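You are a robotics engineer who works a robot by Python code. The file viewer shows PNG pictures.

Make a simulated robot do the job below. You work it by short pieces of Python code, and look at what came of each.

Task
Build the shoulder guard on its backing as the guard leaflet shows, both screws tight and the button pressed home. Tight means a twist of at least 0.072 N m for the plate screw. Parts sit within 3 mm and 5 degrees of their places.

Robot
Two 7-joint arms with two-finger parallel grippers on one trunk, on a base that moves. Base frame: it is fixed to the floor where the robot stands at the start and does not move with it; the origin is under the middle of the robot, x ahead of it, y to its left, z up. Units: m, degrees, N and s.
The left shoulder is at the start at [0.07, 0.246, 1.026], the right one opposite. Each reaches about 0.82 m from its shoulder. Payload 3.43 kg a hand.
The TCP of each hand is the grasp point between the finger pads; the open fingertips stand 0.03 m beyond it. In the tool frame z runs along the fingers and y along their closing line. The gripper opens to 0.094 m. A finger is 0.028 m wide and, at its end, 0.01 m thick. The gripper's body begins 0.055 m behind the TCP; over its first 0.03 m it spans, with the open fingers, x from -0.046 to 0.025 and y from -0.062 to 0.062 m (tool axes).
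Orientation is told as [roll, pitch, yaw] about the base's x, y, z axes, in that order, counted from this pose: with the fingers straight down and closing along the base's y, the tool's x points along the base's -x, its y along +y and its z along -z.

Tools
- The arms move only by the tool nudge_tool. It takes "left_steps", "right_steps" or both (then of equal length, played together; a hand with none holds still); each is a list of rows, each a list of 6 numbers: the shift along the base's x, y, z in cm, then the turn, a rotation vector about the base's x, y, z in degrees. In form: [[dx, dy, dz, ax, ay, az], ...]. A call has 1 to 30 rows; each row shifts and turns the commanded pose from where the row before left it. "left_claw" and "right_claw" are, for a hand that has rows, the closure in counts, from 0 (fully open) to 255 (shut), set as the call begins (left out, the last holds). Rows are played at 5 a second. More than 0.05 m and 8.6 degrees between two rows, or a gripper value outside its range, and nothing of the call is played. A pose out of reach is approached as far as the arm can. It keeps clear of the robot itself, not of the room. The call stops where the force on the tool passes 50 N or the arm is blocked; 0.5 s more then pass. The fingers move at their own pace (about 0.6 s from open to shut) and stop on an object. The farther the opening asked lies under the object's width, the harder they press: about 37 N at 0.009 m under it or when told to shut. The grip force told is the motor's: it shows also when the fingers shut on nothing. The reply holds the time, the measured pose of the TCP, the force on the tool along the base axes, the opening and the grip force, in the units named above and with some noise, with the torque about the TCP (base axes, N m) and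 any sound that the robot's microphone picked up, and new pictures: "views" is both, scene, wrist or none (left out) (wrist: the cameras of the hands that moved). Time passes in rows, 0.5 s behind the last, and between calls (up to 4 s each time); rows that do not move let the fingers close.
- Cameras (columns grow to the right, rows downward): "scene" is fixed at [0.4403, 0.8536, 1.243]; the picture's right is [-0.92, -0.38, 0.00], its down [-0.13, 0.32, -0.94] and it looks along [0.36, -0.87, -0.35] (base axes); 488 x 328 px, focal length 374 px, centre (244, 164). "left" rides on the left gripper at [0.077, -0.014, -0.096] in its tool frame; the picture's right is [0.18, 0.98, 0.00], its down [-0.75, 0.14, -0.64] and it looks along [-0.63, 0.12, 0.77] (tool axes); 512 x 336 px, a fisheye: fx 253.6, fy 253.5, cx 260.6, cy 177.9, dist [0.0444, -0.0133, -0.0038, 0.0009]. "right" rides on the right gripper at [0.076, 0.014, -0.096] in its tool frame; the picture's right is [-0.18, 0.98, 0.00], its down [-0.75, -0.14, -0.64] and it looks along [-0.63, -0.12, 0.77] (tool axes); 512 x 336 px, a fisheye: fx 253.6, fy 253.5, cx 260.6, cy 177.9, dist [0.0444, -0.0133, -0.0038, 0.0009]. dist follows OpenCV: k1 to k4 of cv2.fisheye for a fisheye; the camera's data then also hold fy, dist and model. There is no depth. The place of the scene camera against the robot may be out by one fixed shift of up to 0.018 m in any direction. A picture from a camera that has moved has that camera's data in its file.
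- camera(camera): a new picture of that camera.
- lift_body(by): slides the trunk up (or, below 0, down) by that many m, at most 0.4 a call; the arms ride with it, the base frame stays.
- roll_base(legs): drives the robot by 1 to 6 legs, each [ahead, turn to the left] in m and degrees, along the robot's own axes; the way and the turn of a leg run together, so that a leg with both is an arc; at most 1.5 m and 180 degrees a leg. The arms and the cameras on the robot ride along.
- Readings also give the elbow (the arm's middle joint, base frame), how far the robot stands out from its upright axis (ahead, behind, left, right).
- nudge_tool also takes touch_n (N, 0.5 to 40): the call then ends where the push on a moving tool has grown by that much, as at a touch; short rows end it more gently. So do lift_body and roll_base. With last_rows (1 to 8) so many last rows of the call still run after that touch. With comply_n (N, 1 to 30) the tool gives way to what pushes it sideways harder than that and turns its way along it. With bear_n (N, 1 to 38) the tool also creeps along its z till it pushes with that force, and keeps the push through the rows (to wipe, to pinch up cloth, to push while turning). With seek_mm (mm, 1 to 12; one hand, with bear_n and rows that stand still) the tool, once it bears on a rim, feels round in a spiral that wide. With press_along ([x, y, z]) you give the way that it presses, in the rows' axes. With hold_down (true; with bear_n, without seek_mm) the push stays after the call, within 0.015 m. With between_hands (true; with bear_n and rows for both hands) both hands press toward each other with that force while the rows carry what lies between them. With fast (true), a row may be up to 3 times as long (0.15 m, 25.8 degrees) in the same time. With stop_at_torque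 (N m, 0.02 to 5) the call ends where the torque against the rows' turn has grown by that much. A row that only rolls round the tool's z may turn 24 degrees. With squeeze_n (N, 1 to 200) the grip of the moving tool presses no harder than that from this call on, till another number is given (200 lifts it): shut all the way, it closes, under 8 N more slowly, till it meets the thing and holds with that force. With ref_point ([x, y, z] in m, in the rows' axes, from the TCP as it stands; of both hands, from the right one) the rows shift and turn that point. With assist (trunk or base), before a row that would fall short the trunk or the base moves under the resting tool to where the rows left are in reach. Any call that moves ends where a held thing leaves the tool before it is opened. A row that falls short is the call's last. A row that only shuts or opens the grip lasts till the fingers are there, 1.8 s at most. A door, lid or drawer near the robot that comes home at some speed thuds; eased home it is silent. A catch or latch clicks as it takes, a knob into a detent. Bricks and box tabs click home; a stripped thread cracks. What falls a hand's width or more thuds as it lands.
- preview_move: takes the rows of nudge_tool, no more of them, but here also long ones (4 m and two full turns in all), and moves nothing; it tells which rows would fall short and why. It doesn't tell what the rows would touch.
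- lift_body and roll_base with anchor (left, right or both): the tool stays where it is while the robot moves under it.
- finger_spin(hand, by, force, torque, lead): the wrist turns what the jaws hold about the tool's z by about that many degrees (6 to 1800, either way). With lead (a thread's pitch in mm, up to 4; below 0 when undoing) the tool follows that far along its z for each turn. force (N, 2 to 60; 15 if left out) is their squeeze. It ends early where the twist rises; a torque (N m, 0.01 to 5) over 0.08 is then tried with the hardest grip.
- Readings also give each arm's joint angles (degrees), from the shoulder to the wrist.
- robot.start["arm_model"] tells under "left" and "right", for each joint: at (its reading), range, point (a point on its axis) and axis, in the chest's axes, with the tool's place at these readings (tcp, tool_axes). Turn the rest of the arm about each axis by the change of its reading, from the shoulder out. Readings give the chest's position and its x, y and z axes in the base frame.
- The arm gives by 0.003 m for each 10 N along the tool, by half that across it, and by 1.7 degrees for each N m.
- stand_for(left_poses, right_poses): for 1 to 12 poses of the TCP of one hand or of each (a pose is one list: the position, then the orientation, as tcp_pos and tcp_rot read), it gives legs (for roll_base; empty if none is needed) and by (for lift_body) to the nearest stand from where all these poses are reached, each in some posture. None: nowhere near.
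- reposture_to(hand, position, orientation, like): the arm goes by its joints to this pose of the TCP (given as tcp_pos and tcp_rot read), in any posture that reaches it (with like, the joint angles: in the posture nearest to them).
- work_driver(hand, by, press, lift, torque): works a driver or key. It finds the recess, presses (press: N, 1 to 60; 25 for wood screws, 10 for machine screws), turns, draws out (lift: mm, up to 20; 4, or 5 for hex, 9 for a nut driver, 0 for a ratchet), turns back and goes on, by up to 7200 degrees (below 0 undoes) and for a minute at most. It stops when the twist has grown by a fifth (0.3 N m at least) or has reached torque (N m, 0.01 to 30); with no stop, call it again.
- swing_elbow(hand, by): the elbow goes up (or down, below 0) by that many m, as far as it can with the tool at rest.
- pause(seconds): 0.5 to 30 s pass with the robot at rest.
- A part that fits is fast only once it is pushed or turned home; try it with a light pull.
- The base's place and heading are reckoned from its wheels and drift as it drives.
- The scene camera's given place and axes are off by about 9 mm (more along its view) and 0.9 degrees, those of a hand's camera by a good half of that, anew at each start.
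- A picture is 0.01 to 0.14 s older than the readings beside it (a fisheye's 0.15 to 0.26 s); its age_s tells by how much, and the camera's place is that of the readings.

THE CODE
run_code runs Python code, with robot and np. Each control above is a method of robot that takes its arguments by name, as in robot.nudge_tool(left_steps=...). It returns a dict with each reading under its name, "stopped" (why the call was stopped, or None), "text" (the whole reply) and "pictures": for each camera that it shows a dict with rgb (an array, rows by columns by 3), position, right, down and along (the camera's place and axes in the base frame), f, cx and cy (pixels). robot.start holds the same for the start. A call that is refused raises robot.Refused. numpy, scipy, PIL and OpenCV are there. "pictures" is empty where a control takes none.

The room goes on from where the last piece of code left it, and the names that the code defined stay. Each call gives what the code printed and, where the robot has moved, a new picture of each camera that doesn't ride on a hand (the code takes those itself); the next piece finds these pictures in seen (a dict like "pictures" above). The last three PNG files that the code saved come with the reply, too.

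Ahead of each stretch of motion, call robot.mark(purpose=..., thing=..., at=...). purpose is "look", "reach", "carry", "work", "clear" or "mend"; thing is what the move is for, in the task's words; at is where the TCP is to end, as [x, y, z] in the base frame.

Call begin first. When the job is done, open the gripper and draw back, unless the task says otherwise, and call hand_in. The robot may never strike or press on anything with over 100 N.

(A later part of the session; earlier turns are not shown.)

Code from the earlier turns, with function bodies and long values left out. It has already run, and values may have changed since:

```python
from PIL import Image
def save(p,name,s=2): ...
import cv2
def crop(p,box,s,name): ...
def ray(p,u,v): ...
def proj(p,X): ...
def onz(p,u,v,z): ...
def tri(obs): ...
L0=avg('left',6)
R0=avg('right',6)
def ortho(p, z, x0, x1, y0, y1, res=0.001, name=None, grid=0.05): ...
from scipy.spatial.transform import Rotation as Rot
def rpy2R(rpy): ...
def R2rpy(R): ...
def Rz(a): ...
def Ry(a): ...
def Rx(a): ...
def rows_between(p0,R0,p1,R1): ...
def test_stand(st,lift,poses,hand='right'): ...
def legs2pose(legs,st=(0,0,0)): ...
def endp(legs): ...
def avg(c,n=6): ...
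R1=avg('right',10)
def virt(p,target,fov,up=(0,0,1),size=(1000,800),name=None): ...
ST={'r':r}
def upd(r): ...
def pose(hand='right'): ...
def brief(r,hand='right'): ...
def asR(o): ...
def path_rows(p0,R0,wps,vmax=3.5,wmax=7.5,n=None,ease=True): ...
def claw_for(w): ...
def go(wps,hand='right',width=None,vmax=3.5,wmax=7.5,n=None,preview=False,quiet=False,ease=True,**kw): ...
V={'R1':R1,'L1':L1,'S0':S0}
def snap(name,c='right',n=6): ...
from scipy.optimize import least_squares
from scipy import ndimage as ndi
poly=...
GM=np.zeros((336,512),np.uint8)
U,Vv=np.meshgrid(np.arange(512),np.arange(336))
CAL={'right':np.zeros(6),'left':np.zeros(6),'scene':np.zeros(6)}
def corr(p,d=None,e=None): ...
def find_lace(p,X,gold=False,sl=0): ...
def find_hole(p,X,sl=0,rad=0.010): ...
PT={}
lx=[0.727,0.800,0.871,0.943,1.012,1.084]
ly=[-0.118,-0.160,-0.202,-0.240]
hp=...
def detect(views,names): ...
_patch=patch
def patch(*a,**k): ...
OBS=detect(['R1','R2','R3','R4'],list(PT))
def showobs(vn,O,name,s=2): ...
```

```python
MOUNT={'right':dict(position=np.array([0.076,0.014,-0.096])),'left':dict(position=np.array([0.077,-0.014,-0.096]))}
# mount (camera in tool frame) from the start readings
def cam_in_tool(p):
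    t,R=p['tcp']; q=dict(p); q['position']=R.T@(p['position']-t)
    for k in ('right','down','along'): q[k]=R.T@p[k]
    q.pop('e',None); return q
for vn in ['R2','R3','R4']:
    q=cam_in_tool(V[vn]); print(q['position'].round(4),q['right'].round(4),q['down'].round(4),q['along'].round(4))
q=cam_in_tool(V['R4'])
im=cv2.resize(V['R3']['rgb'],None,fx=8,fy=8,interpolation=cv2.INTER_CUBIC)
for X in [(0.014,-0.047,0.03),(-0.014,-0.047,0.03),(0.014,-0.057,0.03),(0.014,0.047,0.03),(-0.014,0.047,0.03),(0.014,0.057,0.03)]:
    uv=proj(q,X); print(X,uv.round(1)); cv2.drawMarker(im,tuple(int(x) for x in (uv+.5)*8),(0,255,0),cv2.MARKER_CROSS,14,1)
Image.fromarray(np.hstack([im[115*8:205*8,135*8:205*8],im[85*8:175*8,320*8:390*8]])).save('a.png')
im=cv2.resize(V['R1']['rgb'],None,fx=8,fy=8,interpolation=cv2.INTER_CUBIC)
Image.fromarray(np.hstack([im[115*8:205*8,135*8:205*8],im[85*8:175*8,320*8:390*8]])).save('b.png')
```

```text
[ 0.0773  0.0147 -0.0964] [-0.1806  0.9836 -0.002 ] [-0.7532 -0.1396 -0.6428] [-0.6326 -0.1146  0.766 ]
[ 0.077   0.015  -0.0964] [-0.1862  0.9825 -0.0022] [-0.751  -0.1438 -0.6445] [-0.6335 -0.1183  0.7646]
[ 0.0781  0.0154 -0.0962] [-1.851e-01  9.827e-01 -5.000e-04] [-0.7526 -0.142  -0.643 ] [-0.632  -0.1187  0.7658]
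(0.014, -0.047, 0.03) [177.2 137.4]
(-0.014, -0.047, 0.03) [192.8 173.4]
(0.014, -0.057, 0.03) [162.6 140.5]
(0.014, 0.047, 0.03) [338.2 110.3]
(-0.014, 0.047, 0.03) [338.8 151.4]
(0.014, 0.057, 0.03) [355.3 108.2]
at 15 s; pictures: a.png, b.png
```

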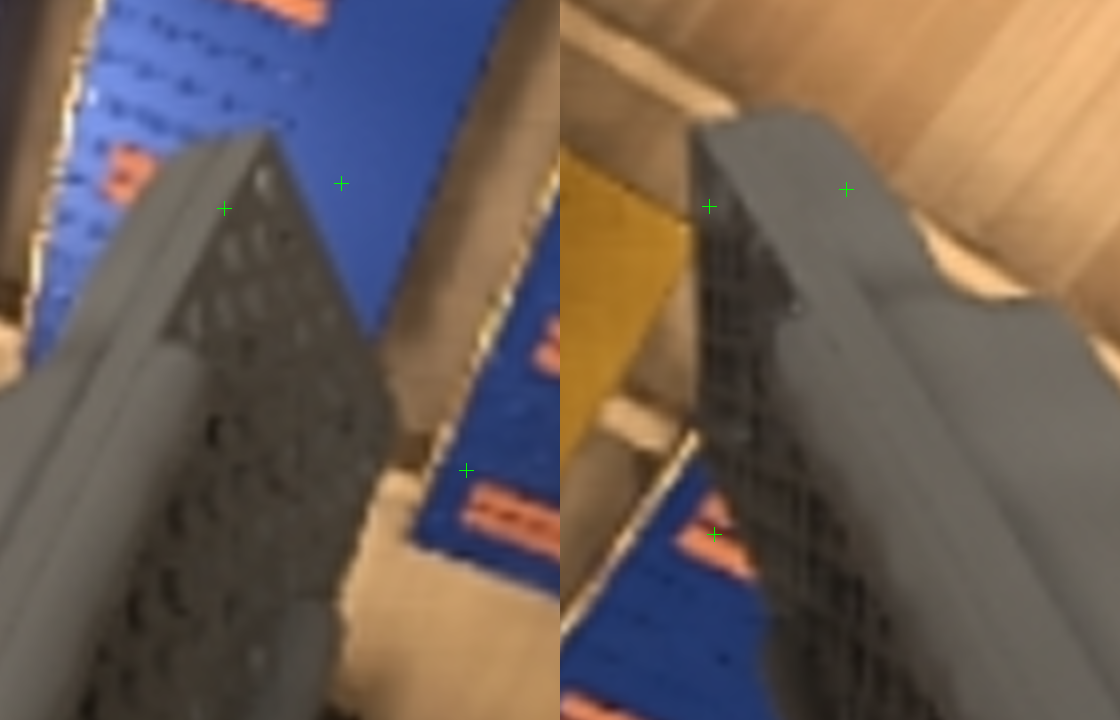

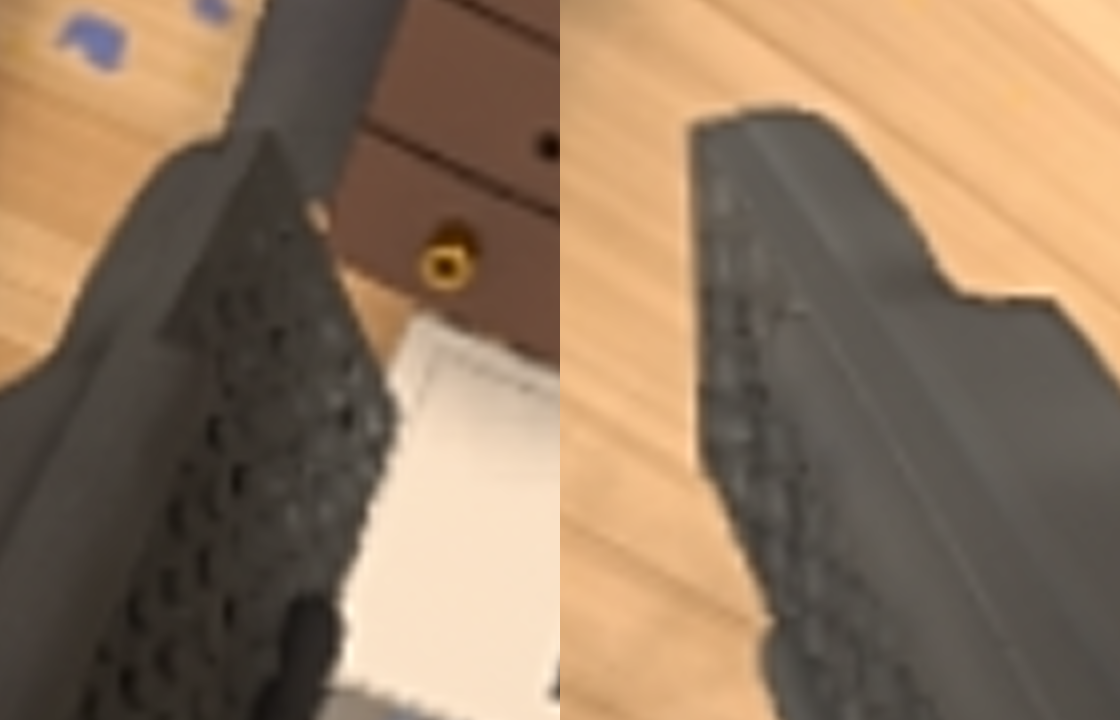

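```python
# nominal mounts from start pictures / readings
def mk_mount(c):
    if c=='right': pos=[0.076,0.014,-0.096]
    else: pos=[0.077,-0.014,-0.096]
    return pos
qs=[]
for vn in ['R2','R3','R4']: qs.append(cam_in_tool(V[vn]))
p=dict(R0); p['tcp']=(np.array(robot.start['right_tcp_pos']),rpy2R(robot.start['right_tcp_rot'])); q0=cam_in_tool(p); print(q0['position'],q0['right'],q0['down'],q0['along'])
p=dict(L0); p['tcp']=(np.array(robot.start['left_tcp_pos']),rpy2R(robot.start['left_tcp_rot'])); q1=cam_in_tool(p); print(q1['position'],q1['right'],q1['down'],q1['along'])
def ortho3(M):
    U,_,Vt=np.linalg.svd(M); return U@Vt
MR=ortho3(np.array([[-0.1845,0.9828,0.0],[-0.7535,-0.1415,-0.642],[-0.631,-0.1185,0.7667]]).T)
ML=ortho3(np.array([[0.1845,0.9828,0.0],[-0.7535,0.1415,-0.642],[-0.631,0.1185,0.7667]]).T)
MT={'right':(np.array([0.0765,0.0140,-0.096]),MR),'left':(np.array([0.0765,-0.0140,-0.096]),ML)}
def toolcam(c):
    q=dict(V['R1'] if c=='right' else V['L1']); q['position']=MT[c][0]; q['right'],q['down'],q['along']=MT[c][1].T; q.pop('e',None); q['cam']=c; return q
def tcp_of(p):
    t,M=MT[p['cam']]; Mw=np.stack([p['right'],p['down'],p['along']],1); R=Mw@M.T
    return p['position']-R@t,R
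for vn in ['R2','R3','R4']:
    t,R=tcp_of(V[vn]); print(vn,t.round(4),R2rpy(R).round(2),V[vn]['tcp'][0],R2rpy(V[vn]['tcp'][1]).round(2))
FING={'right':[((1,-1),(168.25,130.5)),((-1,-1),(184.75,166.4)),((1,1),(335.5,100.0)),((-1,1),(337.0,142.6))]}
def BA(O,cam='right',usef=True,verbose=True,fs=0.4,extra=None):
    views=sorted({o[0] for o in O}); cnt={}
    for o in O: cnt[o[1]]=cnt.get(o[1],0)+1
    names=[k for k in cnt if cnt[k]>=2]; O=[o for o in O if o[1] in names]
    ix={k:i for i,k in enumerate(names)}
    byv={v:([ix[o[1]] for o in O if o[0]==v],np.array([o[2] for o in O if o[0]==v])) for v in views}
    x0=np.concatenate([CAL[cam],np.zeros(3),np.zeros(6*len(views)),np.concatenate([PT[k] for k in names])])
    nv=9+6*len(views)
    def res(x,full=True):
        d=x[:6]; Pn=x[nv:].reshape(-1,3); out=[]
        for i,v in enumerate(views):
            if len(byv[v][0]): out.append(((proj(corr(V[v],d,x[9+6*i:15+6*i]),Pn[byv[v][0]])-byv[v][1])/0.3).ravel())
        if not full: return np.concatenate(out).reshape(-1,2)*0.3
        if usef:
            q=corr(toolcam(cam),d)
            for (sx,sy),uv in FING[cam]: out.append((proj(q,[sx*(0.014+x[6]),sy*(0.047+x[7]),0.03+x[8]])-uv)/fs)
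        out+= [d[:3]/0.005,d[3:]/np.radians(0.6),x[6:9]/[0.0005,0.0005,0.001]]
        E=x[9:nv].reshape(-1,6); out+=[(E[:,:3]/0.0003).ravel(),(E[:,3:]/np.radians(0.08)).ravel()]
        return np.concatenate(out)
    s=least_squares(res,x0,loss='soft_l1',f_scale=1.5,x_scale=1e-3)
    x=s.x; rr=res(x,False); Os=[o for v in views for o in O if o[0]==v]
    cov=np.linalg.inv(s.jac.T@s.jac); sd=np.sqrt(np.diag(cov))
    if verbose:
        print('cal mm',(x[:3]*1e3).round(2),'deg',np.degrees(x[3:6]).round(2),'sd',(sd[:3]*1e3).round(2),np.degrees(sd[3:6]).round(2),'finger',(x[6:9]*1e3).round(2))
        print('rms',np.sqrt(np.mean(rr**2)).round(3),'median',np.median(np.abs(rr)).round(3),'n',len(rr))
        print('view errs',[(v,(x[9+6*i:12+6*i]*1e3).round(2).tolist(),np.degrees(x[12+6*i:15+6*i]).round(2).tolist()) for i,v in enumerate(views)])
        print('bad',[(o[0],o[1],r.round(1).tolist()) for o,r in zip(Os,rr) if np.abs(r).max()>0.9])
    return dict(d=x[:6],E={v:x[9+6*i:15+6*i] for i,v in enumerate(views)},P={k:x[nv+3*i:nv+3*i+3] for k,i in ix.items()},O=[o for o,r in zip(Os,rr) if np.abs(r).max()<1.2])
def accept(B,cam='right'):
    CAL[cam]=B['d'].copy(); PT.update(B['P'])
    for v,e in B['E'].items(): V[v]['e']=e
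bad={('R3','lace02'),('R3','lace23'),('R3','lace40'),('R4','lace00'),('R4','lace01'),('R4','lace02'),('R4','lace03'),('R4','lace11'),('R4','lace21'),('R4','lace23'),('R4','lace40'),('R4','lace41'),('R4','lace52')}
O=[o for o in OBS if (o[0],o[1]) not in bad]
B=BA(O,usef=False); B=BA(O); accept(B)
for k in sorted(B['P']): print(k,B['P'][k].round(4))
```

```text
[ 0.0766  0.013  -0.0961] [-0.1857  0.9826 -0.001 ] [-0.753  -0.1429 -0.6424] [-0.6314 -0.1185  0.7663]
[ 0.0765 -0.0141 -0.0952] [ 1.842e-01  9.829e-01 -2.000e-04] [-0.7542  0.1411 -0.6413] [-0.6303  0.1183  0.7673]
R2 [0.7901 0.0106 1.0225] [-0.1   0.12 -4.97] [0.7906 0.0093 1.022 ] [-0.2  0.2 -5.2]
R3 [ 0.8766 -0.0753  0.9647] [  0.19  -0.   -51.7 ] [ 0.8759 -0.0761  0.964 ] [  0.1   0.2 -51.6]
R4 [ 0.9376 -0.171   0.901 ] [-9.000e-02 -2.800e-01 -9.023e+01] [ 0.9363 -0.1725  0.9007] [ -0.1  -0.2 -90.2]
cal mm [1.2  1.58 1.31] deg [-0.43  0.77 -0.16] sd [1.47 3.47 4.04] [0.19 0.26 0.29] finger [ 0. -0.  0.]
rms 0.141 median 0.034 n 70
view errs [('R1', [-0.06, -0.09, -0.01], [-0.02, 0.02, -0.14]), ('R2', [0.2, 0.03, 0.13], [-0.03, -0.1, 0.75]), ('R3', [-0.08, 0.15, -0.01], [0.08, 0.03, 0.09]), ('R4', [-0.05, -0.09, -0.11], [-0.04, -0.02, -0.13])]
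bad [('R3', 'lace10', [-1.2, 0.1])]
cal mm [3.82 1.92 3.42] deg [-0.49  0.18  0.31] sd [0.4  0.76 1.45] [0.17 0.15 0.12] finger [-0.26  0.64 -0.04]
rms 0.165 median 0.052 n 70
view errs [('R1', [0.13, -0.17, 0.05], [-0.06, -0.03, -0.09]), ('R2', [0.06, 0.06, 0.11], [-0.03, -0.05, 0.78]), ('R3', [-0.18, 0.3, 0.01], [0.12, 0.04, 0.05]), ('R4', [-0.01, -0.16, -0.18], [-0.05, -0.04, -0.12])]
bad [('R3', 'lace10', [-1.5, 0.0])]
hole11 [0.7574 0.0499 0.7965]
hole20 [0.7866 0.1538 0.8051]
hole21 [0.7935 0.0572 0.8034]
hole30 [0.8239 0.1512 0.8089]
hole31 [0.831  0.0649 0.8053]
hole40 [0.8619 0.1488 0.8115]
hole41 [0.8676 0.0724 0.8101]
hole51 [0.9049 0.0801 0.8136]
lace00 [ 0.7345 -0.1152  0.8043]
lace01 [ 0.7346 -0.1558  0.809 ]
lace03 [ 0.7351 -0.2383  0.8051]
lace10 [ 0.806  -0.1151  0.804 ]
lace11 [ 0.8063 -0.1565  0.8075]
lace12 [ 0.8062 -0.1982  0.8082]
lace13 [ 0.8074 -0.2411  0.8012]
lace20 [ 0.8777 -0.1146  0.8042]
lace21 [ 0.8783 -0.156   0.8078]
lace22 [ 0.8784 -0.1979  0.8079]
lace23 [ 0.8778 -0.2379  0.805 ]
lace30 [ 0.9498 -0.1141  0.8039]
lace31 [ 0.9503 -0.1553  0.8078]
lace32 [ 0.9506 -0.1974  0.8076]
lace33 [ 0.9507 -0.2388  0.803 ]
lace40 [ 1.0173 -0.1121  0.8088]
lace41 [ 1.0214 -0.1548  0.8089]
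lace42 [ 1.0223 -0.1975  0.8078]
lace43 [ 1.0209 -0.2368  0.8055]
lace51 [ 1.0929 -0.1534  0.81  ]
at 15 s; pictures: none, as the robot has not moved
```

```python
ps=[]
for i in range(4):
    r=robot.camera(camera='right'); p=r['pictures']['right']; p['cam']='right'; t,R=tcp_of(p); print(r['text'],r['taken'],p['age_s'],t.round(4),R2rpy(R).round(2))
snap('R4b',n=8)
O4=detect(['R4b'],[k for k in B['P'] if k.startswith('lace')])
d={(o[0],o[1]):o[2] for o in OBS}
for o in O4:
    if ('R4',o[1]) in d: print(o[1],(o[2]-d[('R4',o[1])]).round(2))
```

```text
taken  0.231 [ 0.9376 -0.171   0.901 ] [-9.000e-02 -2.800e-01 -9.023e+01]
taken  0.231 [ 0.9376 -0.171   0.901 ] [-9.000e-02 -2.800e-01 -9.023e+01]
taken  0.231 [ 0.9376 -0.171   0.901 ] [-9.000e-02 -2.800e-01 -9.023e+01]
taken  0.231 [ 0.9376 -0.171   0.901 ] [-9.000e-02 -2.800e-01 -9.023e+01]
lace10 [0.01 0.  ]
lace11 [ 13.65 -17.93]
lace12 [ 0.01 -0.  ]
lace20 [0.01 0.  ]
lace21 [ 22.95 -21.39]
lace22 [-0.08 -0.02]
lace23 [  2.52 -18.98]
lace30 [-0.02  0.01]
lace31 [0.08 0.02]
lace32 [ 0.04 -0.02]
lace33 [ 0.03 -0.01]
lace41 [ 50.44 -24.88]
lace51 [0.01 0.  ]
lace00 [ 14.7 -17.9]
lace01 [ 13.5  -14.02]
lace03 [ 14.96 -10.81]
at 15 s; pictures: none, as the robot has not moved
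```

```python
for i in range(3):
    r=upd(robot.pause(seconds=0.5)); p=snap('R4_%d'%i,n=5); t,R=tcp_of(p)
    print(r['clock'],r['right_tcp_pos'],r['right_tcp_rot'],'cam',t.round(4),R2rpy(R).round(2),p['age_s'],r['right_wrist_force'],r['chest position'])
    O4=detect(['R4_%d'%i],['lace10','lace20','lace31','lace33','lace51'])
    print([(o[1],(o[2]-d[('R4',o[1])]).round(2).tolist()) for o in O4])
```

```text
16.0 [0.9366, -0.1724, 0.9004] [-0.1, -0.6, -90.3] cam [ 0.9379 -0.171   0.9006] [-9.000e-02 -3.200e-01 -9.019e+01] 0.243 [-1.0, -0.7, -0.1] [0.2973, -0.0987, 1.1535]
[('lace10', [-0.69, 0.13]), ('lace20', [-0.58, 0.12]), ('lace31', [-0.5, 0.24]), ('lace33', [-0.43, 0.25]), ('lace51', [-0.48, 0.31])]
16.5 [0.9367, -0.1724, 0.9004] [-0.1, -0.6, -90.3] cam [ 0.9379 -0.171   0.9006] [-9.000e-02 -3.100e-01 -9.019e+01] 0.222 [-1.0, 0.3, -0.1] [0.2973, -0.0987, 1.1535]
[('lace10', [-0.61, 0.06]), ('lace20', [-0.5, 0.1]), ('lace31', [-0.33, 0.23]), ('lace33', [-0.33, 0.2]), ('lace51', [-0.53, 0.39])]
17.0 [0.9367, -0.1724, 0.9004] [-0.1, -0.6, -90.3] cam [ 0.938  -0.171   0.9006] [-9.000e-02 -3.100e-01 -9.019e+01] 0.233 [-0.3, 0.5, 0.4] [0.2973, -0.0987, 1.1535]
[('lace10', [-0.57, 0.05]), ('lace20', [-0.45, 0.09]), ('lace31', [-0.34, 0.2]), ('lace33', [-0.37, 0.18]), ('lace51', [-0.51, 0.38])]
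at 17 s; pictures: scene
```

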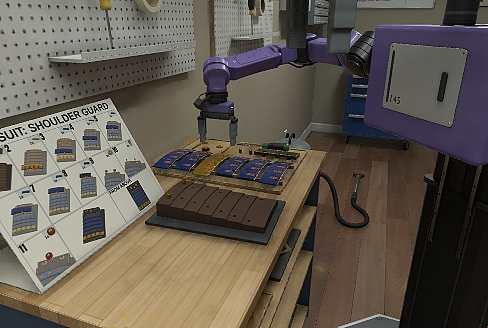

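```python
def lagdir(vn,prev):
    t1,Ra=tcp_of(V[vn]); t0,Rb=tcp_of(V[prev]); w=Rot.from_matrix(Ra@Rb.T).as_rotvec()
    V[vn]['lag']=-np.concatenate([(t1-t0)+np.cross(w,V[vn]['position']-t1),w])
lagdir('R2','R1'); lagdir('R3','R2')
def BA(O,cam='right',usef=True,verbose=True,fs=0.4,sp=0.0003,sr=0.06):
    views=sorted({o[0] for o in O}); cnt={}
    for o in O: cnt[o[1]]=cnt.get(o[1],0)+1
    names=[k for k in cnt if cnt[k]>=2]; O=[o for o in O if o[1] in names]
    ix={k:i for i,k in enumerate(names)}
    byv={v:([ix[o[1]] for o in O if o[0]==v],np.array([o[2] for o in O if o[0]==v])) for v in views}
    x0=np.concatenate([CAL[cam],np.zeros(3),np.zeros(7*len(views)),np.concatenate([PT[k] for k in names])])
    nv=9+7*len(views)
    def E(x,i): return x[9+7*i:15+7*i]+x[15+7*i]*V[views[i]].get('lag',np.zeros(6))
    def res(x,full=True):
        d=x[:6]; Pn=x[nv:].reshape(-1,3); out=[]
        for i,v in enumerate(views):
            if len(byv[v][0]): out.append(((proj(corr(V[v],d,E(x,i)),Pn[byv[v][0]])-byv[v][1])/0.2).ravel())
        if not full: return np.concatenate(out).reshape(-1,2)*0.2
        o=np.concatenate(out); out=[np.sign(o)*np.sqrt(2*2.25*(np.sqrt(1+o**2/2.25)-1))]
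        if usef:
            q=corr(toolcam(cam),d)
            for (sx,sy),uv in FING[cam]: out.append((proj(q,[sx*(0.014+x[6]),sy*(0.047+x[7]),0.03+x[8]])-uv)/fs)
        out+= [d[:3]/0.005,d[3:]/np.radians(0.6),x[6:9]/[0.0005,0.0005,0.001]]
        EE=x[9:nv].reshape(-1,7)
        s_=np.array([V[v].get('loose',1.) for v in views])[:,None]
        out+=[(EE[:,:3]/sp/s_).ravel(),(EE[:,3:6]/np.radians(sr)/s_).ravel(),EE[:,6]/0.015]
        return np.concatenate(out)
    s=least_squares(res,x0,x_scale=1e-3,method='lm')
    x=s.x; rr=res(x,False); Os=[o for v in views for o in O if o[0]==v]
    cov=np.linalg.inv(s.jac.T@s.jac); sd=np.sqrt(np.diag(cov))
    if verbose:
        print('cal mm',(x[:3]*1e3).round(2),'deg',np.degrees(x[3:6]).round(2),'sd',(sd[:3]*1e3).round(2),np.degrees(sd[3:6]).round(2),'finger',(x[6:9]*1e3).round(2))
        print('rms',np.sqrt(np.mean(rr**2)).round(3),'median',np.median(np.abs(rr)).round(3),'n',len(rr))
        for i,v in enumerate(views): print('  view',v,(x[9+7*i:12+7*i]*1e3).round(2),np.degrees(x[12+7*i:15+7*i]).round(2),'lag',x[15+7*i].round(4))
        print('bad',[(o[0],o[1],r.round(1).tolist()) for o,r in zip(Os,rr) if np.abs(r).max()>0.7])
    return dict(d=x[:6],E={v:E(x,i) for i,v in enumerate(views)},P={k:x[nv+3*i:nv+3*i+3] for k,i in ix.items()},SD={k:sd[nv+3*i:nv+3*i+3] for k,i in ix.items()},O=[o for o,r in zip(Os,rr) if np.abs(r).max()<1.0])
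for i,x in enumerate([0.7346,0.8063,0.8783,0.9503,1.022,1.093]):
    for j,y in enumerate([-0.1146,-0.156,-0.198,-0.2385]): PT['lace%d%d'%(i,j)]=np.array([x,y+0.003*(x-0.88)/0.36,0.808 if j in(1,2) else 0.804])
for k,X in {'hole00':(0.712,0.158,0.797),'hole01':(0.720,0.042,0.795),'hole10':(0.749,0.156,0.801),'hole50':(0.899,0.146,0.815)}.items(): PT[k]=np.array(X)
V['R4_2']['e']=V['R4']['e']
OBS=detect(['R1','R2','R3','R4_2'],list(PT))
OBS=[o for o in OBS if not (o[1].startswith('lace') and not 170<o[3]<290) and (o[0],o[1]) not in [('R3','lace10'),('R4_2','lace23'),('R2','lace41')]]
V['R1']['loose']=2
B=BA(OBS,usef=False); B=BA(OBS); accept(B)
for k in sorted(B['P']): print(k,B['P'][k].round(4),(B['SD'][k]*1e3).round(1))
def oc(vn,z,x0,x1,y0,y1,res,name=None,grid=0.02): return ortho(corr(V[vn]),z,x0,x1,y0,y1,res,name,grid)
zf=lambda X,Y: 0.808-(Y+0.1765)**2/(2*0.40)
oc('R4_2',zf,0.83,1.07,-0.30,-0.06,0.00022,'a.png'); oc('R3',zf,0.69,1.07,-0.30,-0.06,0.0003,'b.png');
```

```text
cal mm [2.33 2.47 2.06] deg [-0.41  0.41  0.22] sd [1.06 3.31 3.9 ] [0.12 0.22 0.27] finger [0. 0. 0.]
rms 0.074 median 0.025 n 82
  view R1 [-0.33 -0.01  0.35] [-0.06  0.03  0.03] lag 0.0
  view R2 [ 0.21 -0.08 -0.04] [-0.01 -0.03  0.03] lag 0.0224
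  view R3 [-0.16  0.17 -0.14] [ 0.06  0.   -0.02] lag 0.0091
  view R4_2 [ 0.03 -0.09  0.09] [-0.04  0.02 -0.01] lag 0.0
bad []
cal mm [3.79 2.12 3.53] deg [-0.41  0.17  0.41] sd [0.34 0.7  1.18] [0.11 0.12 0.11] finger [-0.29  0.61 -0.06]
rms 0.075 median 0.03 n 82
  view R1 [ 0.06 -0.12  0.45] [-0.07 -0.    0.06] lag 0.0
  view R2 [ 0.15 -0.14 -0.04] [-0.02 -0.02  0.02] lag 0.0231
  view R3 [-0.26  0.24 -0.08] [ 0.07  0.   -0.04] lag 0.0097
  view R4_2 [ 0.1  -0.07  0.01] [-0.03  0.01 -0.01] lag 0.0
bad []
hole11 [0.7545 0.0502 0.8061] [0.9 0.5 4.4]
hole20 [0.782  0.1509 0.8166] [1.3 1.3 4.1]
hole21 [0.7891 0.0572 0.8145] [1.4 0.5 4.9]
hole30 [0.818  0.1482 0.8209] [1.8 1.4 4.4]
hole31 [0.8249 0.0648 0.8179] [2.3 0.6 5.8]
hole40 [0.8545 0.1458 0.8241] [2.4 1.5 4.8]
hole41 [0.8592 0.0719 0.8246] [3.3 0.8 6.7]
hole51 [0.8941 0.0792 0.8293] [4.4 1.  7.3]
lace00 [ 0.7333 -0.1157  0.8036] [0.5 0.4 1.4]
lace01 [ 0.7336 -0.1568  0.8079] [0.5 0.5 1.4]
lace02 [ 0.734  -0.1987  0.8081] [0.5 0.5 1.4]
lace03 [ 0.7344 -0.2397  0.8038] [0.6 0.6 1.4]
lace10 [ 0.8052 -0.1152  0.8034] [0.4 0.4 1.3]
lace11 [ 0.8056 -0.1562  0.8078] [0.4 0.4 1.3]
lace12 [ 0.8059 -0.1983  0.8077] [0.4 0.5 1.4]
lace13 [ 0.8064 -0.2396  0.8032] [1.3 3.1 4. ]
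lace20 [ 0.8774 -0.1146  0.8033] [0.4 0.5 1.4]
lace21 [ 0.8778 -0.1556  0.8079] [0.4 0.5 1.4]
lace22 [ 0.8782 -0.1979  0.8074] [0.4 0.6 1.4]
lace23 [ 0.8784 -0.2391  0.8031] [0.6 1.  1.7]
lace30 [ 0.9499 -0.114   0.8026] [0.4 0.6 1.5]
lace31 [ 0.9505 -0.1556  0.8065] [0.4 0.6 1.5]
lace32 [ 0.9508 -0.1976  0.8067] [0.4 0.7 1.5]
lace33 [ 0.951  -0.239   0.8022] [0.5 0.8 1.6]
lace40 [ 1.0219 -0.1135  0.8034] [10.5  5.  11.4]
lace41 [ 1.0223 -0.1546  0.8073] [0.7 0.8 1.8]
lace42 [ 1.0239 -0.198   0.8057] [1.8 1.7 2.6]
lace43 [ 1.0234 -0.2386  0.8024] [1.8 2.  2.7]
lace51 [ 1.0949 -0.1542  0.8072] [2.1 1.1 2.9]
lace52 [ 1.0955 -0.1966  0.8068] [2.4 1.7 3.2]
lace53 [ 1.0959 -0.2381  0.8021] [2.1 1.9 2.8]
at 17 s; pictures: a.png, b.png
```

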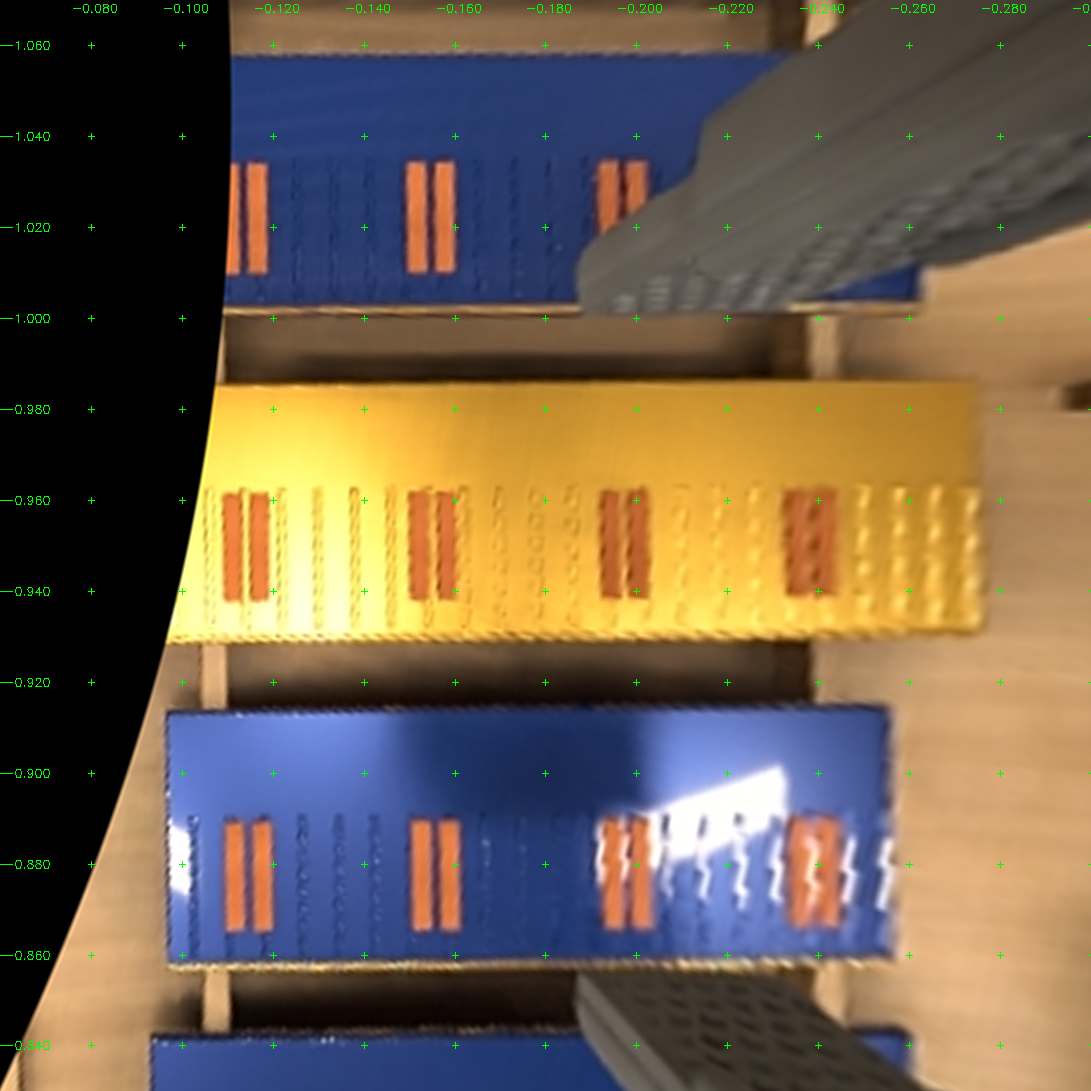

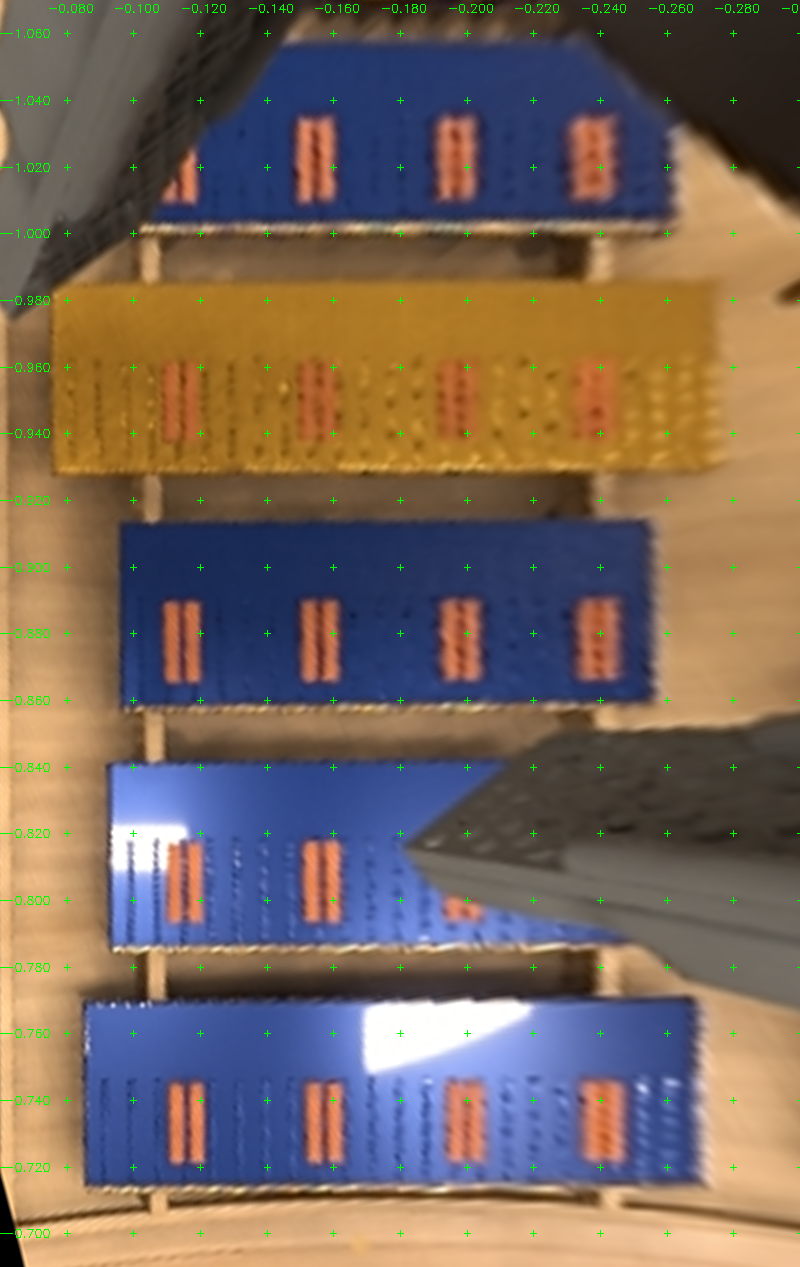

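```python
def pose(hand='right'):
    p=robot.camera(camera=hand)['pictures'][hand]; p['cam']=hand; return tcp_of(p)
def go(wps,hand='right',width=None,vmax=3.5,wmax=7.5,n=None,preview=False,quiet=False,ease=True,settle=0,pre=0,**kw):
    p0,R0=pose(hand); rows=[[0.]*6]*pre+path_rows(p0,R0,wps,vmax,wmax,n,ease)+[[0.]*6]*settle
    assert len(rows)<=30,len(rows)
    pv=robot.preview_move(**{hand+'_steps':rows})['text']
    if preview or 'every row is in reach' not in pv:
        print('PREVIEW',len(rows),pv)
        if preview: return None
        raise RuntimeError('not in reach')
    a={hand+'_steps':rows}
    if width is not None: a[hand+'_claw']=claw_for(width)
    r=upd(robot.nudge_tool(**a,**kw))
    if not quiet:
        brief(r,hand); t,R=pose(hand); print('   cam-pose',t.round(4),R2rpy(R).round(2))
    return r
robot.mark(purpose='reach',thing='gold lame',at=[0.958,-0.1765,0.833])
go([([0.958,-0.1765,0.847],[0,0,-89.5])],width=0.062,vmax=2.5,settle=2)
snap('R5'); save(V['R5'],'a.png')
im=cv2.resize(V['R5']['rgb'],None,fx=8,fy=8,interpolation=cv2.INTER_CUBIC)
q=corr(toolcam('right')); w=ST['r']['right_opening']/2
for sx in(1,-1):
  for sy in (1,-1):
    uv=proj(q,[sx*0.0137,sy*(w+0.0006),0.03]); print(sx,sy,uv.round(2)); cv2.drawMarker(im,tuple(int(x) for x in (uv+.5)*8),(0,255,0),cv2.MARKER_CROSS,14,1)
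Image.fromarray(np.hstack([im[105*8:195*8,160*8:230*8],im[85*8:175*8,290*8:360*8]])).save('b.png')
```

```text
t 18.2 stop: None | pos [0.9566, -0.1781, 0.8463] rot [0.2, -0.3, -89.7] F [0.1, 0.3, -0.2] T [-0.04, -0.01, -0.01] open 0.062 grip 0.0
   > right joints allow a turn about the tool's z of: [230.0, -110.0]
   cam-pose [ 0.9575 -0.1778  0.8455] [  0.26  -0.17 -89.58]
1 1 [306.48 104.14]
1 -1 [193.62 124.6 ]
-1 1 [310.53 146.17]
-1 -1 [208.23 162.63]
at 18 s; pictures: scene, a.png, b.png
```

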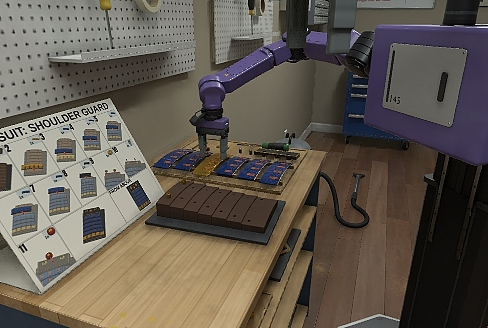

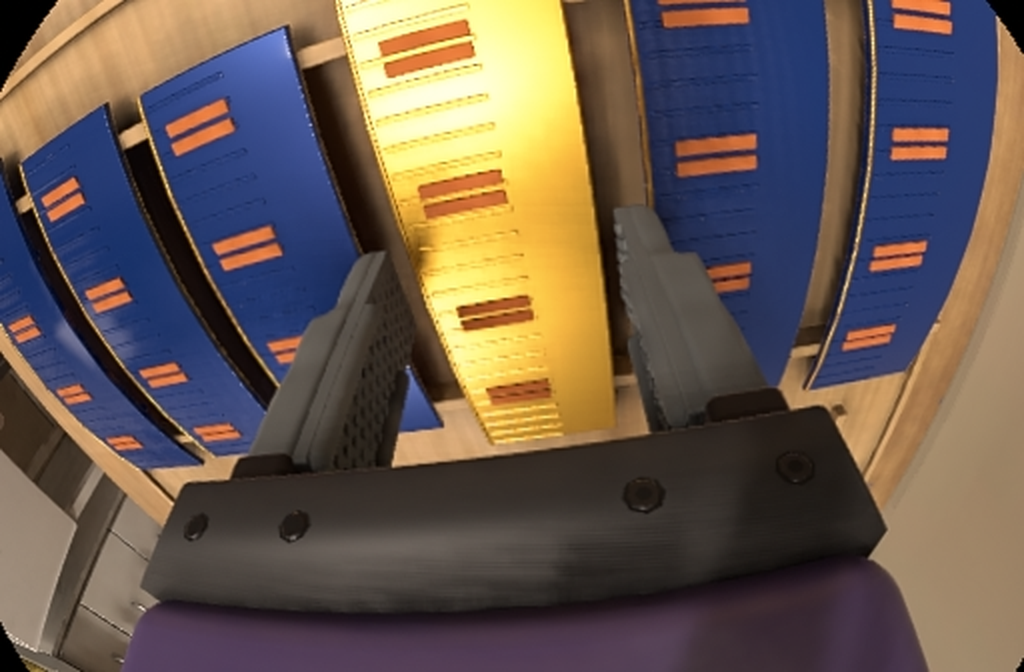

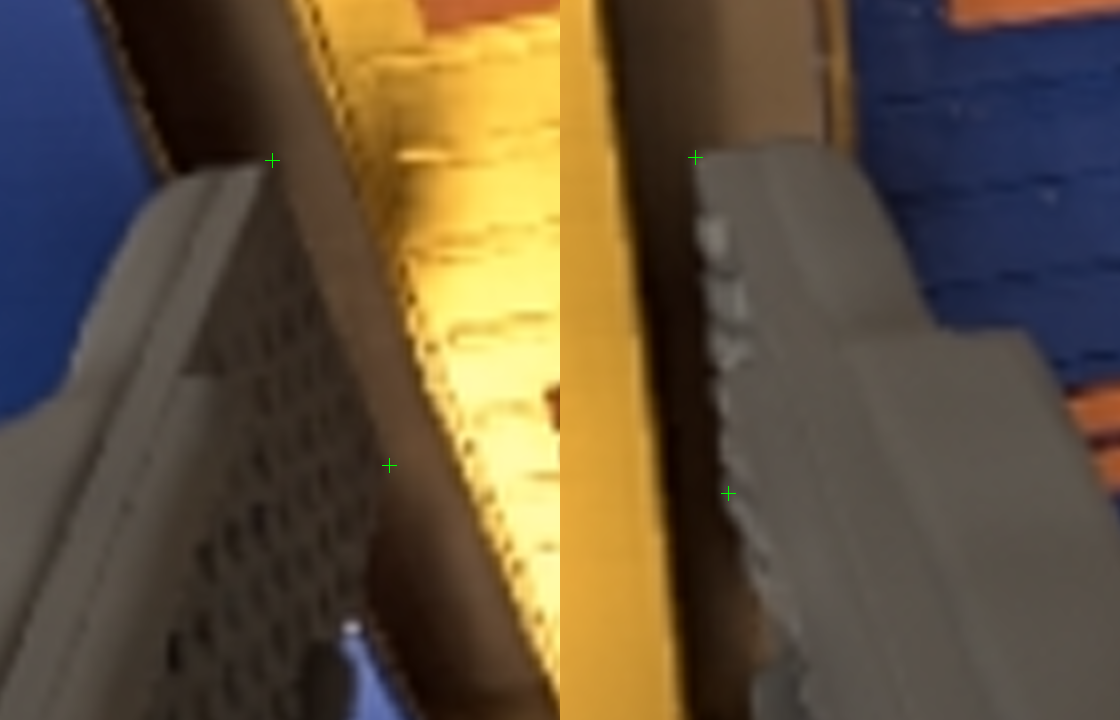

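```python
body=np.array([(174,461),(158,500),(163,512),(140,590),(158,605),(118,672),(922,672),(892,570),(870,558),(888,530),(830,404),(723,420),(335,466),(185,480)])/2
def gmask(opening,cam='right'):
    m=np.zeros((336,512),np.uint8); cv2.fillPoly(m,[body.round().astype(np.int32)],1); m[np.hypot(U-260.6,Vv-177.9)>288]=1
    q=corr(toolcam(cam)); w=opening/2
    for s in (1,-1):
        for (hx,y0,y1,z0,z1) in [(0.0145,0,0.0115,0.0,0.031),(0.0165,0,0.019,-0.03,0.010),(0.02,0,0.024,-0.055,-0.03)]:
            pts=np.array([[x,s*(w+y),z] for x in(-hx,hx) for y in(y0,y1) for z in np.linspace(z0,z1,4)])
            cv2.fillConvexPoly(m,cv2.convexHull(proj(q,pts).round().astype(np.int32)),1)
    return m
def patch(p,X,hx,hy,res=0.0003,slope=(0,0)):
    xs=np.arange(-hx,hx+1e-9,res); ys=np.arange(-hy,hy+1e-9,res)
    A,B_=np.meshgrid(xs,ys,indexing='ij')
    W=np.stack([X[0]+A,X[1]+B_,X[2]+slope[0]*A+slope[1]*B_],-1)
    uv=proj(p,W).astype(np.float32)
    im=cv2.remap(p['rgbf'].astype(np.float32),uv[...,0],uv[...,1],cv2.INTER_LINEAR)
    m=cv2.remap(p['mask'],uv[...,0],uv[...,1],cv2.INTER_NEAREST,borderValue=1)
    return im,m.astype(float),W
def setmask(p):
    if 'mask' not in p:
        p['mask']=gmask(p.get('opening',0.094)) if p['cam']=='right' else np.zeros(p['rgb'].shape[:2],np.uint8)
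def detect(views,names):
    O=[]
    for vn in views:
        p=V[vn]; setmask(p)
        for k in names:
            X=PT[k]; uv=proj(corr(p),X); h,w=p['mask'].shape
            if not(3<uv[0]<w-3 and 3<uv[1]<h-3): continue
            if p['mask'][int(uv[1]),int(uv[0])]: continue
            if k.startswith('lace'): 
                o=find_lace(p,X,k[4]=='3',[-0.17,-0.06,0.06,0.17][int(k[5])])
                if o is not None and not 170<o[1]<290: o=None
            else: o=find_hole(p,X,[-0.13,0.13][int(k[5])],rad=0.007)
            if o is not None: O.append((vn,k,o[0],o[1]))
    return O
O5=detect(['R5'],list(PT))
im=showobs('R5',O5,None); e=cv2.resize(V['R5']['mask'],None,fx=2,fy=2); im[cv2.Canny(e*255,50,100)>0]=(0,255,255); Image.fromarray(im).save('a.png')
OBS=B['O']+O5
B=BA(OBS); accept(B)
for k in sorted(B['P']):
    if k.startswith('lace'): print(k,B['P'][k].round(4),(B['SD'][k]*1e3).round(1))
zf=lambda X,Y: 0.8068-(Y+0.1765)**2/(2*0.40)
oc('R5',zf,0.90,1.02,-0.29,-0.11,0.00015,'b.png',0.01);
```

```text
cal mm [4.08 1.89 2.96] deg [-0.52  0.07  0.48] sd [0.31 0.68 1.17] [0.09 0.11 0.11] finger [-0.22  0.8   0.01]
rms 0.107 median 0.035 n 98
  view R1 [ 0.08 -0.03  0.5 ] [-0.05  0.03  0.07] lag 0.0
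  view R2 [ 0.06 -0.05 -0.1 ] [ 0.01 -0.    0.02] lag 0.0226
  view R3 [-0.34  0.14 -0.22] [ 0.08  0.02 -0.03] lag 0.0086
  view R4_2 [-0.47 -0.47 -0.41] [-0.05 -0.02  0.01] lag 0.0
  view R5 [0.73 0.39 0.61] [-0.03  0.05 -0.04] lag 0.0
bad [('R4_2', 'lace31', [-0.9, -0.0])]
lace00 [ 0.7328 -0.1156  0.8034] [0.4 0.4 1.3]
lace01 [ 0.733  -0.1568  0.8077] [0.4 0.4 1.3]
lace02 [ 0.7333 -0.1988  0.8078] [0.4 0.4 1.3]
lace03 [ 0.7335 -0.2399  0.8035] [0.5 0.5 1.3]
lace10 [ 0.8048 -0.1153  0.8033] [0.4 0.4 1.3]
lace11 [ 0.8052 -0.1563  0.8078] [0.3 0.4 1.3]
lace12 [ 0.8053 -0.1985  0.8076] [0.4 0.4 1.3]
lace13 [ 0.8054 -0.2389  0.8042] [1.2 3.  3.9]
lace20 [ 0.8771 -0.1148  0.8034] [0.3 0.4 1.3]
lace21 [ 0.8775 -0.1558  0.8079] [0.3 0.4 1.3]
lace22 [ 0.8778 -0.1981  0.8075] [0.3 0.5 1.3]
lace23 [ 0.8778 -0.2394  0.8033] [0.5 1.  1.7]
lace30 [ 0.9495 -0.1143  0.8032] [0.3 0.5 1.4]
lace31 [ 0.9495 -0.1552  0.8083] [0.3 0.5 1.4]
lace32 [ 0.9504 -0.1979  0.807 ] [0.3 0.6 1.4]
lace33 [ 0.9504 -0.2391  0.8026] [0.4 0.7 1.4]
lace40 [ 1.02   -0.1132  0.8055] [10.1  4.8 10.9]
lace41 [ 1.0218 -0.1549  0.808 ] [0.5 0.7 1.6]
lace42 [ 1.0233 -0.1983  0.8064] [1.7 1.6 2.4]
lace43 [ 1.0225 -0.2388  0.8031] [1.7 1.9 2.5]
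lace51 [ 1.0937 -0.1543  0.8083] [1.5 1.  2.2]
lace52 [ 1.0946 -0.1968  0.8074] [1.4 1.2 2.1]
lace53 [ 1.0952 -0.2384  0.8025] [1.2 1.4 1.9]
at 18 s; pictures: a.png, b.png
```

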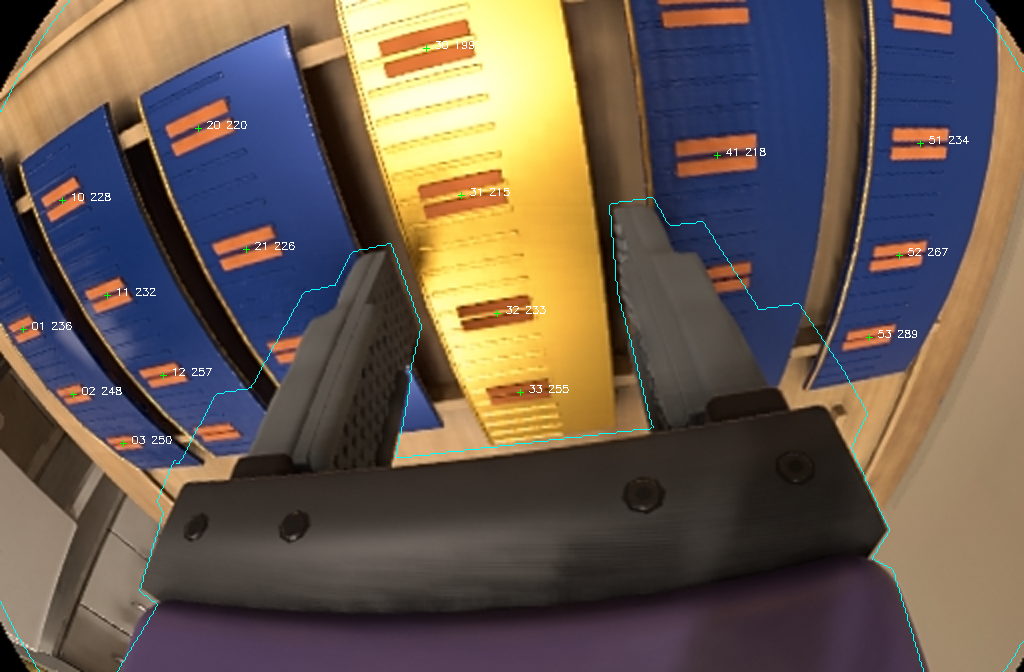

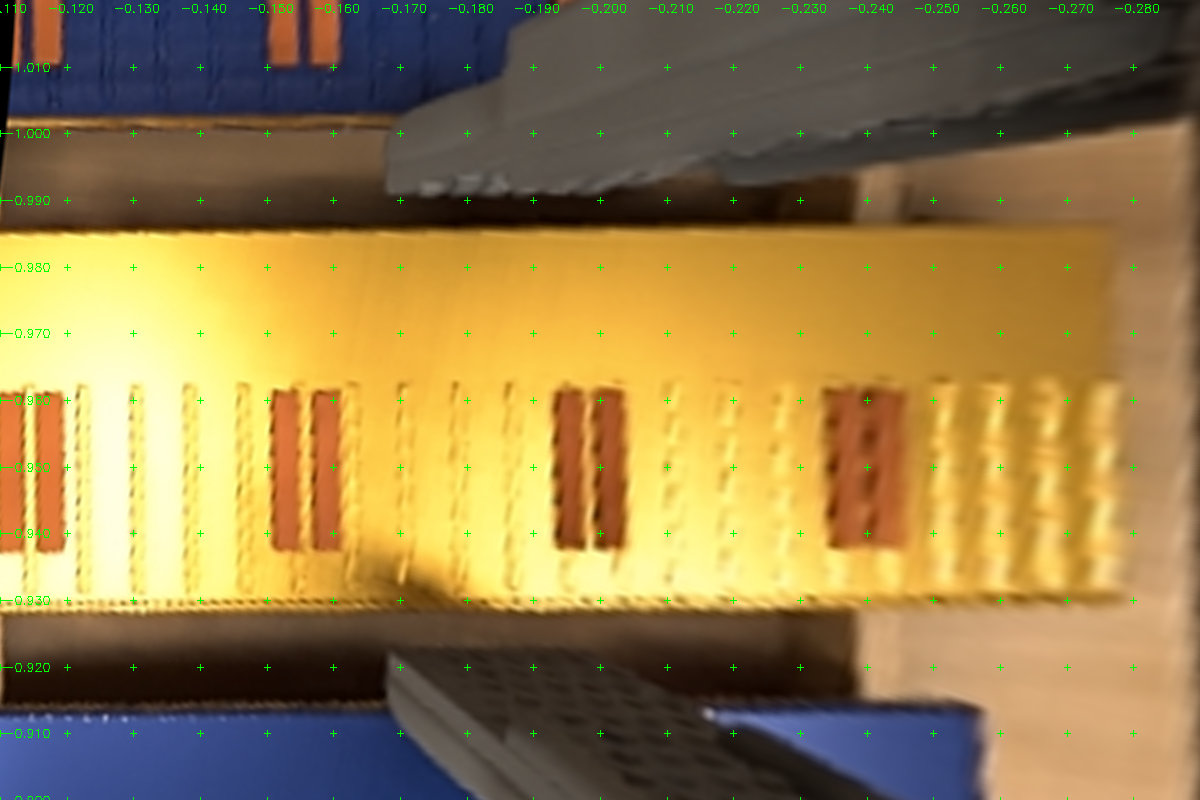

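```python
def tcp_corr(vn):
    p=V[vn]; return tcp_of(corr(p,np.zeros(6)))
def tcp_corr(vn):
    p=V[vn]; q=corr(p,np.zeros(6)); return tcp_of(q)
def locate(vn,O,sp=0.0007,sr=0.15):
    O=[o for o in O if o[0]==vn]; X=np.array([PT[o[1]] for o in O]); uv=np.array([o[2] for o in O])
    def res(e):
        o=((proj(corr(V[vn],None,e),X)-uv)/0.3).ravel()
        return np.concatenate([np.sign(o)*np.sqrt(2*(np.sqrt(1+o**2)-1)),e[:3]/sp,e[3:]/np.radians(sr)])
    s=least_squares(res,np.zeros(6),x_scale=1e-3); V[vn]['e']=s.x
    rr=proj(corr(V[vn]),X)-uv
    print('locate',vn,len(O),'pts e',(s.x[:3]*1e3).round(2),np.degrees(s.x[3:]).round(2),'rms',np.sqrt((rr**2).mean()).round(2))
    return tcp_corr(vn)
def go(wps,hand='right',width=None,vmax=3.5,wmax=7.5,n=None,preview=False,quiet=False,ease=True,settle=0,pre=0,frm=None,**kw):
    p0,R0=frm or pose(hand); rows=[[0.]*6]*pre+path_rows(p0,R0,wps,vmax,wmax,n,ease)+[[0.]*6]*settle
    assert len(rows)<=30,len(rows)
    pv=robot.preview_move(**{hand+'_steps':rows})['text']
    if preview or 'every row is in reach' not in pv:
        print('PREVIEW',len(rows),pv)
        if preview: return None
        raise RuntimeError('not in reach')
    a={hand+'_steps':rows}
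    if width is not None: a[hand+'_claw']=claw_for(width)
    r=upd(robot.nudge_tool(**a,**kw))
    if not quiet:
        brief(r,hand); t,R=pose(hand); print('   cam-pose',t.round(4),R2rpy(R).round(2))
    return r
def grip(width,hand='right',n=2,**kw):
    r=upd(robot.nudge_tool(**{hand+'_steps':[[0.]*6]*n,hand+'_claw':claw_for(width)},**kw)); brief(r,hand); return r
f=tcp_corr('R5'); print(f[0],R2rpy(f[1]))
r=go([([0.9572,-0.1768,0.8325],[0,0,-89.55])],frm=f,n=3,touch_n=5)
if not r['stopped']:
    grip(0.044,n=3); snap('R6'); save(V['R6'],'a.png')
```

```text
[ 0.95810135 -0.17743376  0.84612374] [  0.21349655  -0.2019351  -89.61933251]
t 19.3 stop: None | pos [0.9551, -0.178, 0.8337] rot [0.1, 0.2, -89.7] F [-0.1, -0.3, -0.1] T [0.03, -0.01, 0.05] open 0.062 grip 0.0
   > right joints allow a turn about the tool's z of: [230.0, -110.0]
   cam-pose [ 0.9549 -0.1777  0.8323] [  0.12   0.21 -89.72]
t 20.2 stop: None | pos [0.9552, -0.178, 0.8335] rot [0.1, 0.2, -89.7] F [0.0, -0.7, -0.2] T [0.02, 0.01, 0.01] open 0.0561 grip 37.5
   > right joints allow a turn about the tool's z of: [230.0, -110.0]
at 20 s; pictures: scene, a.png
```

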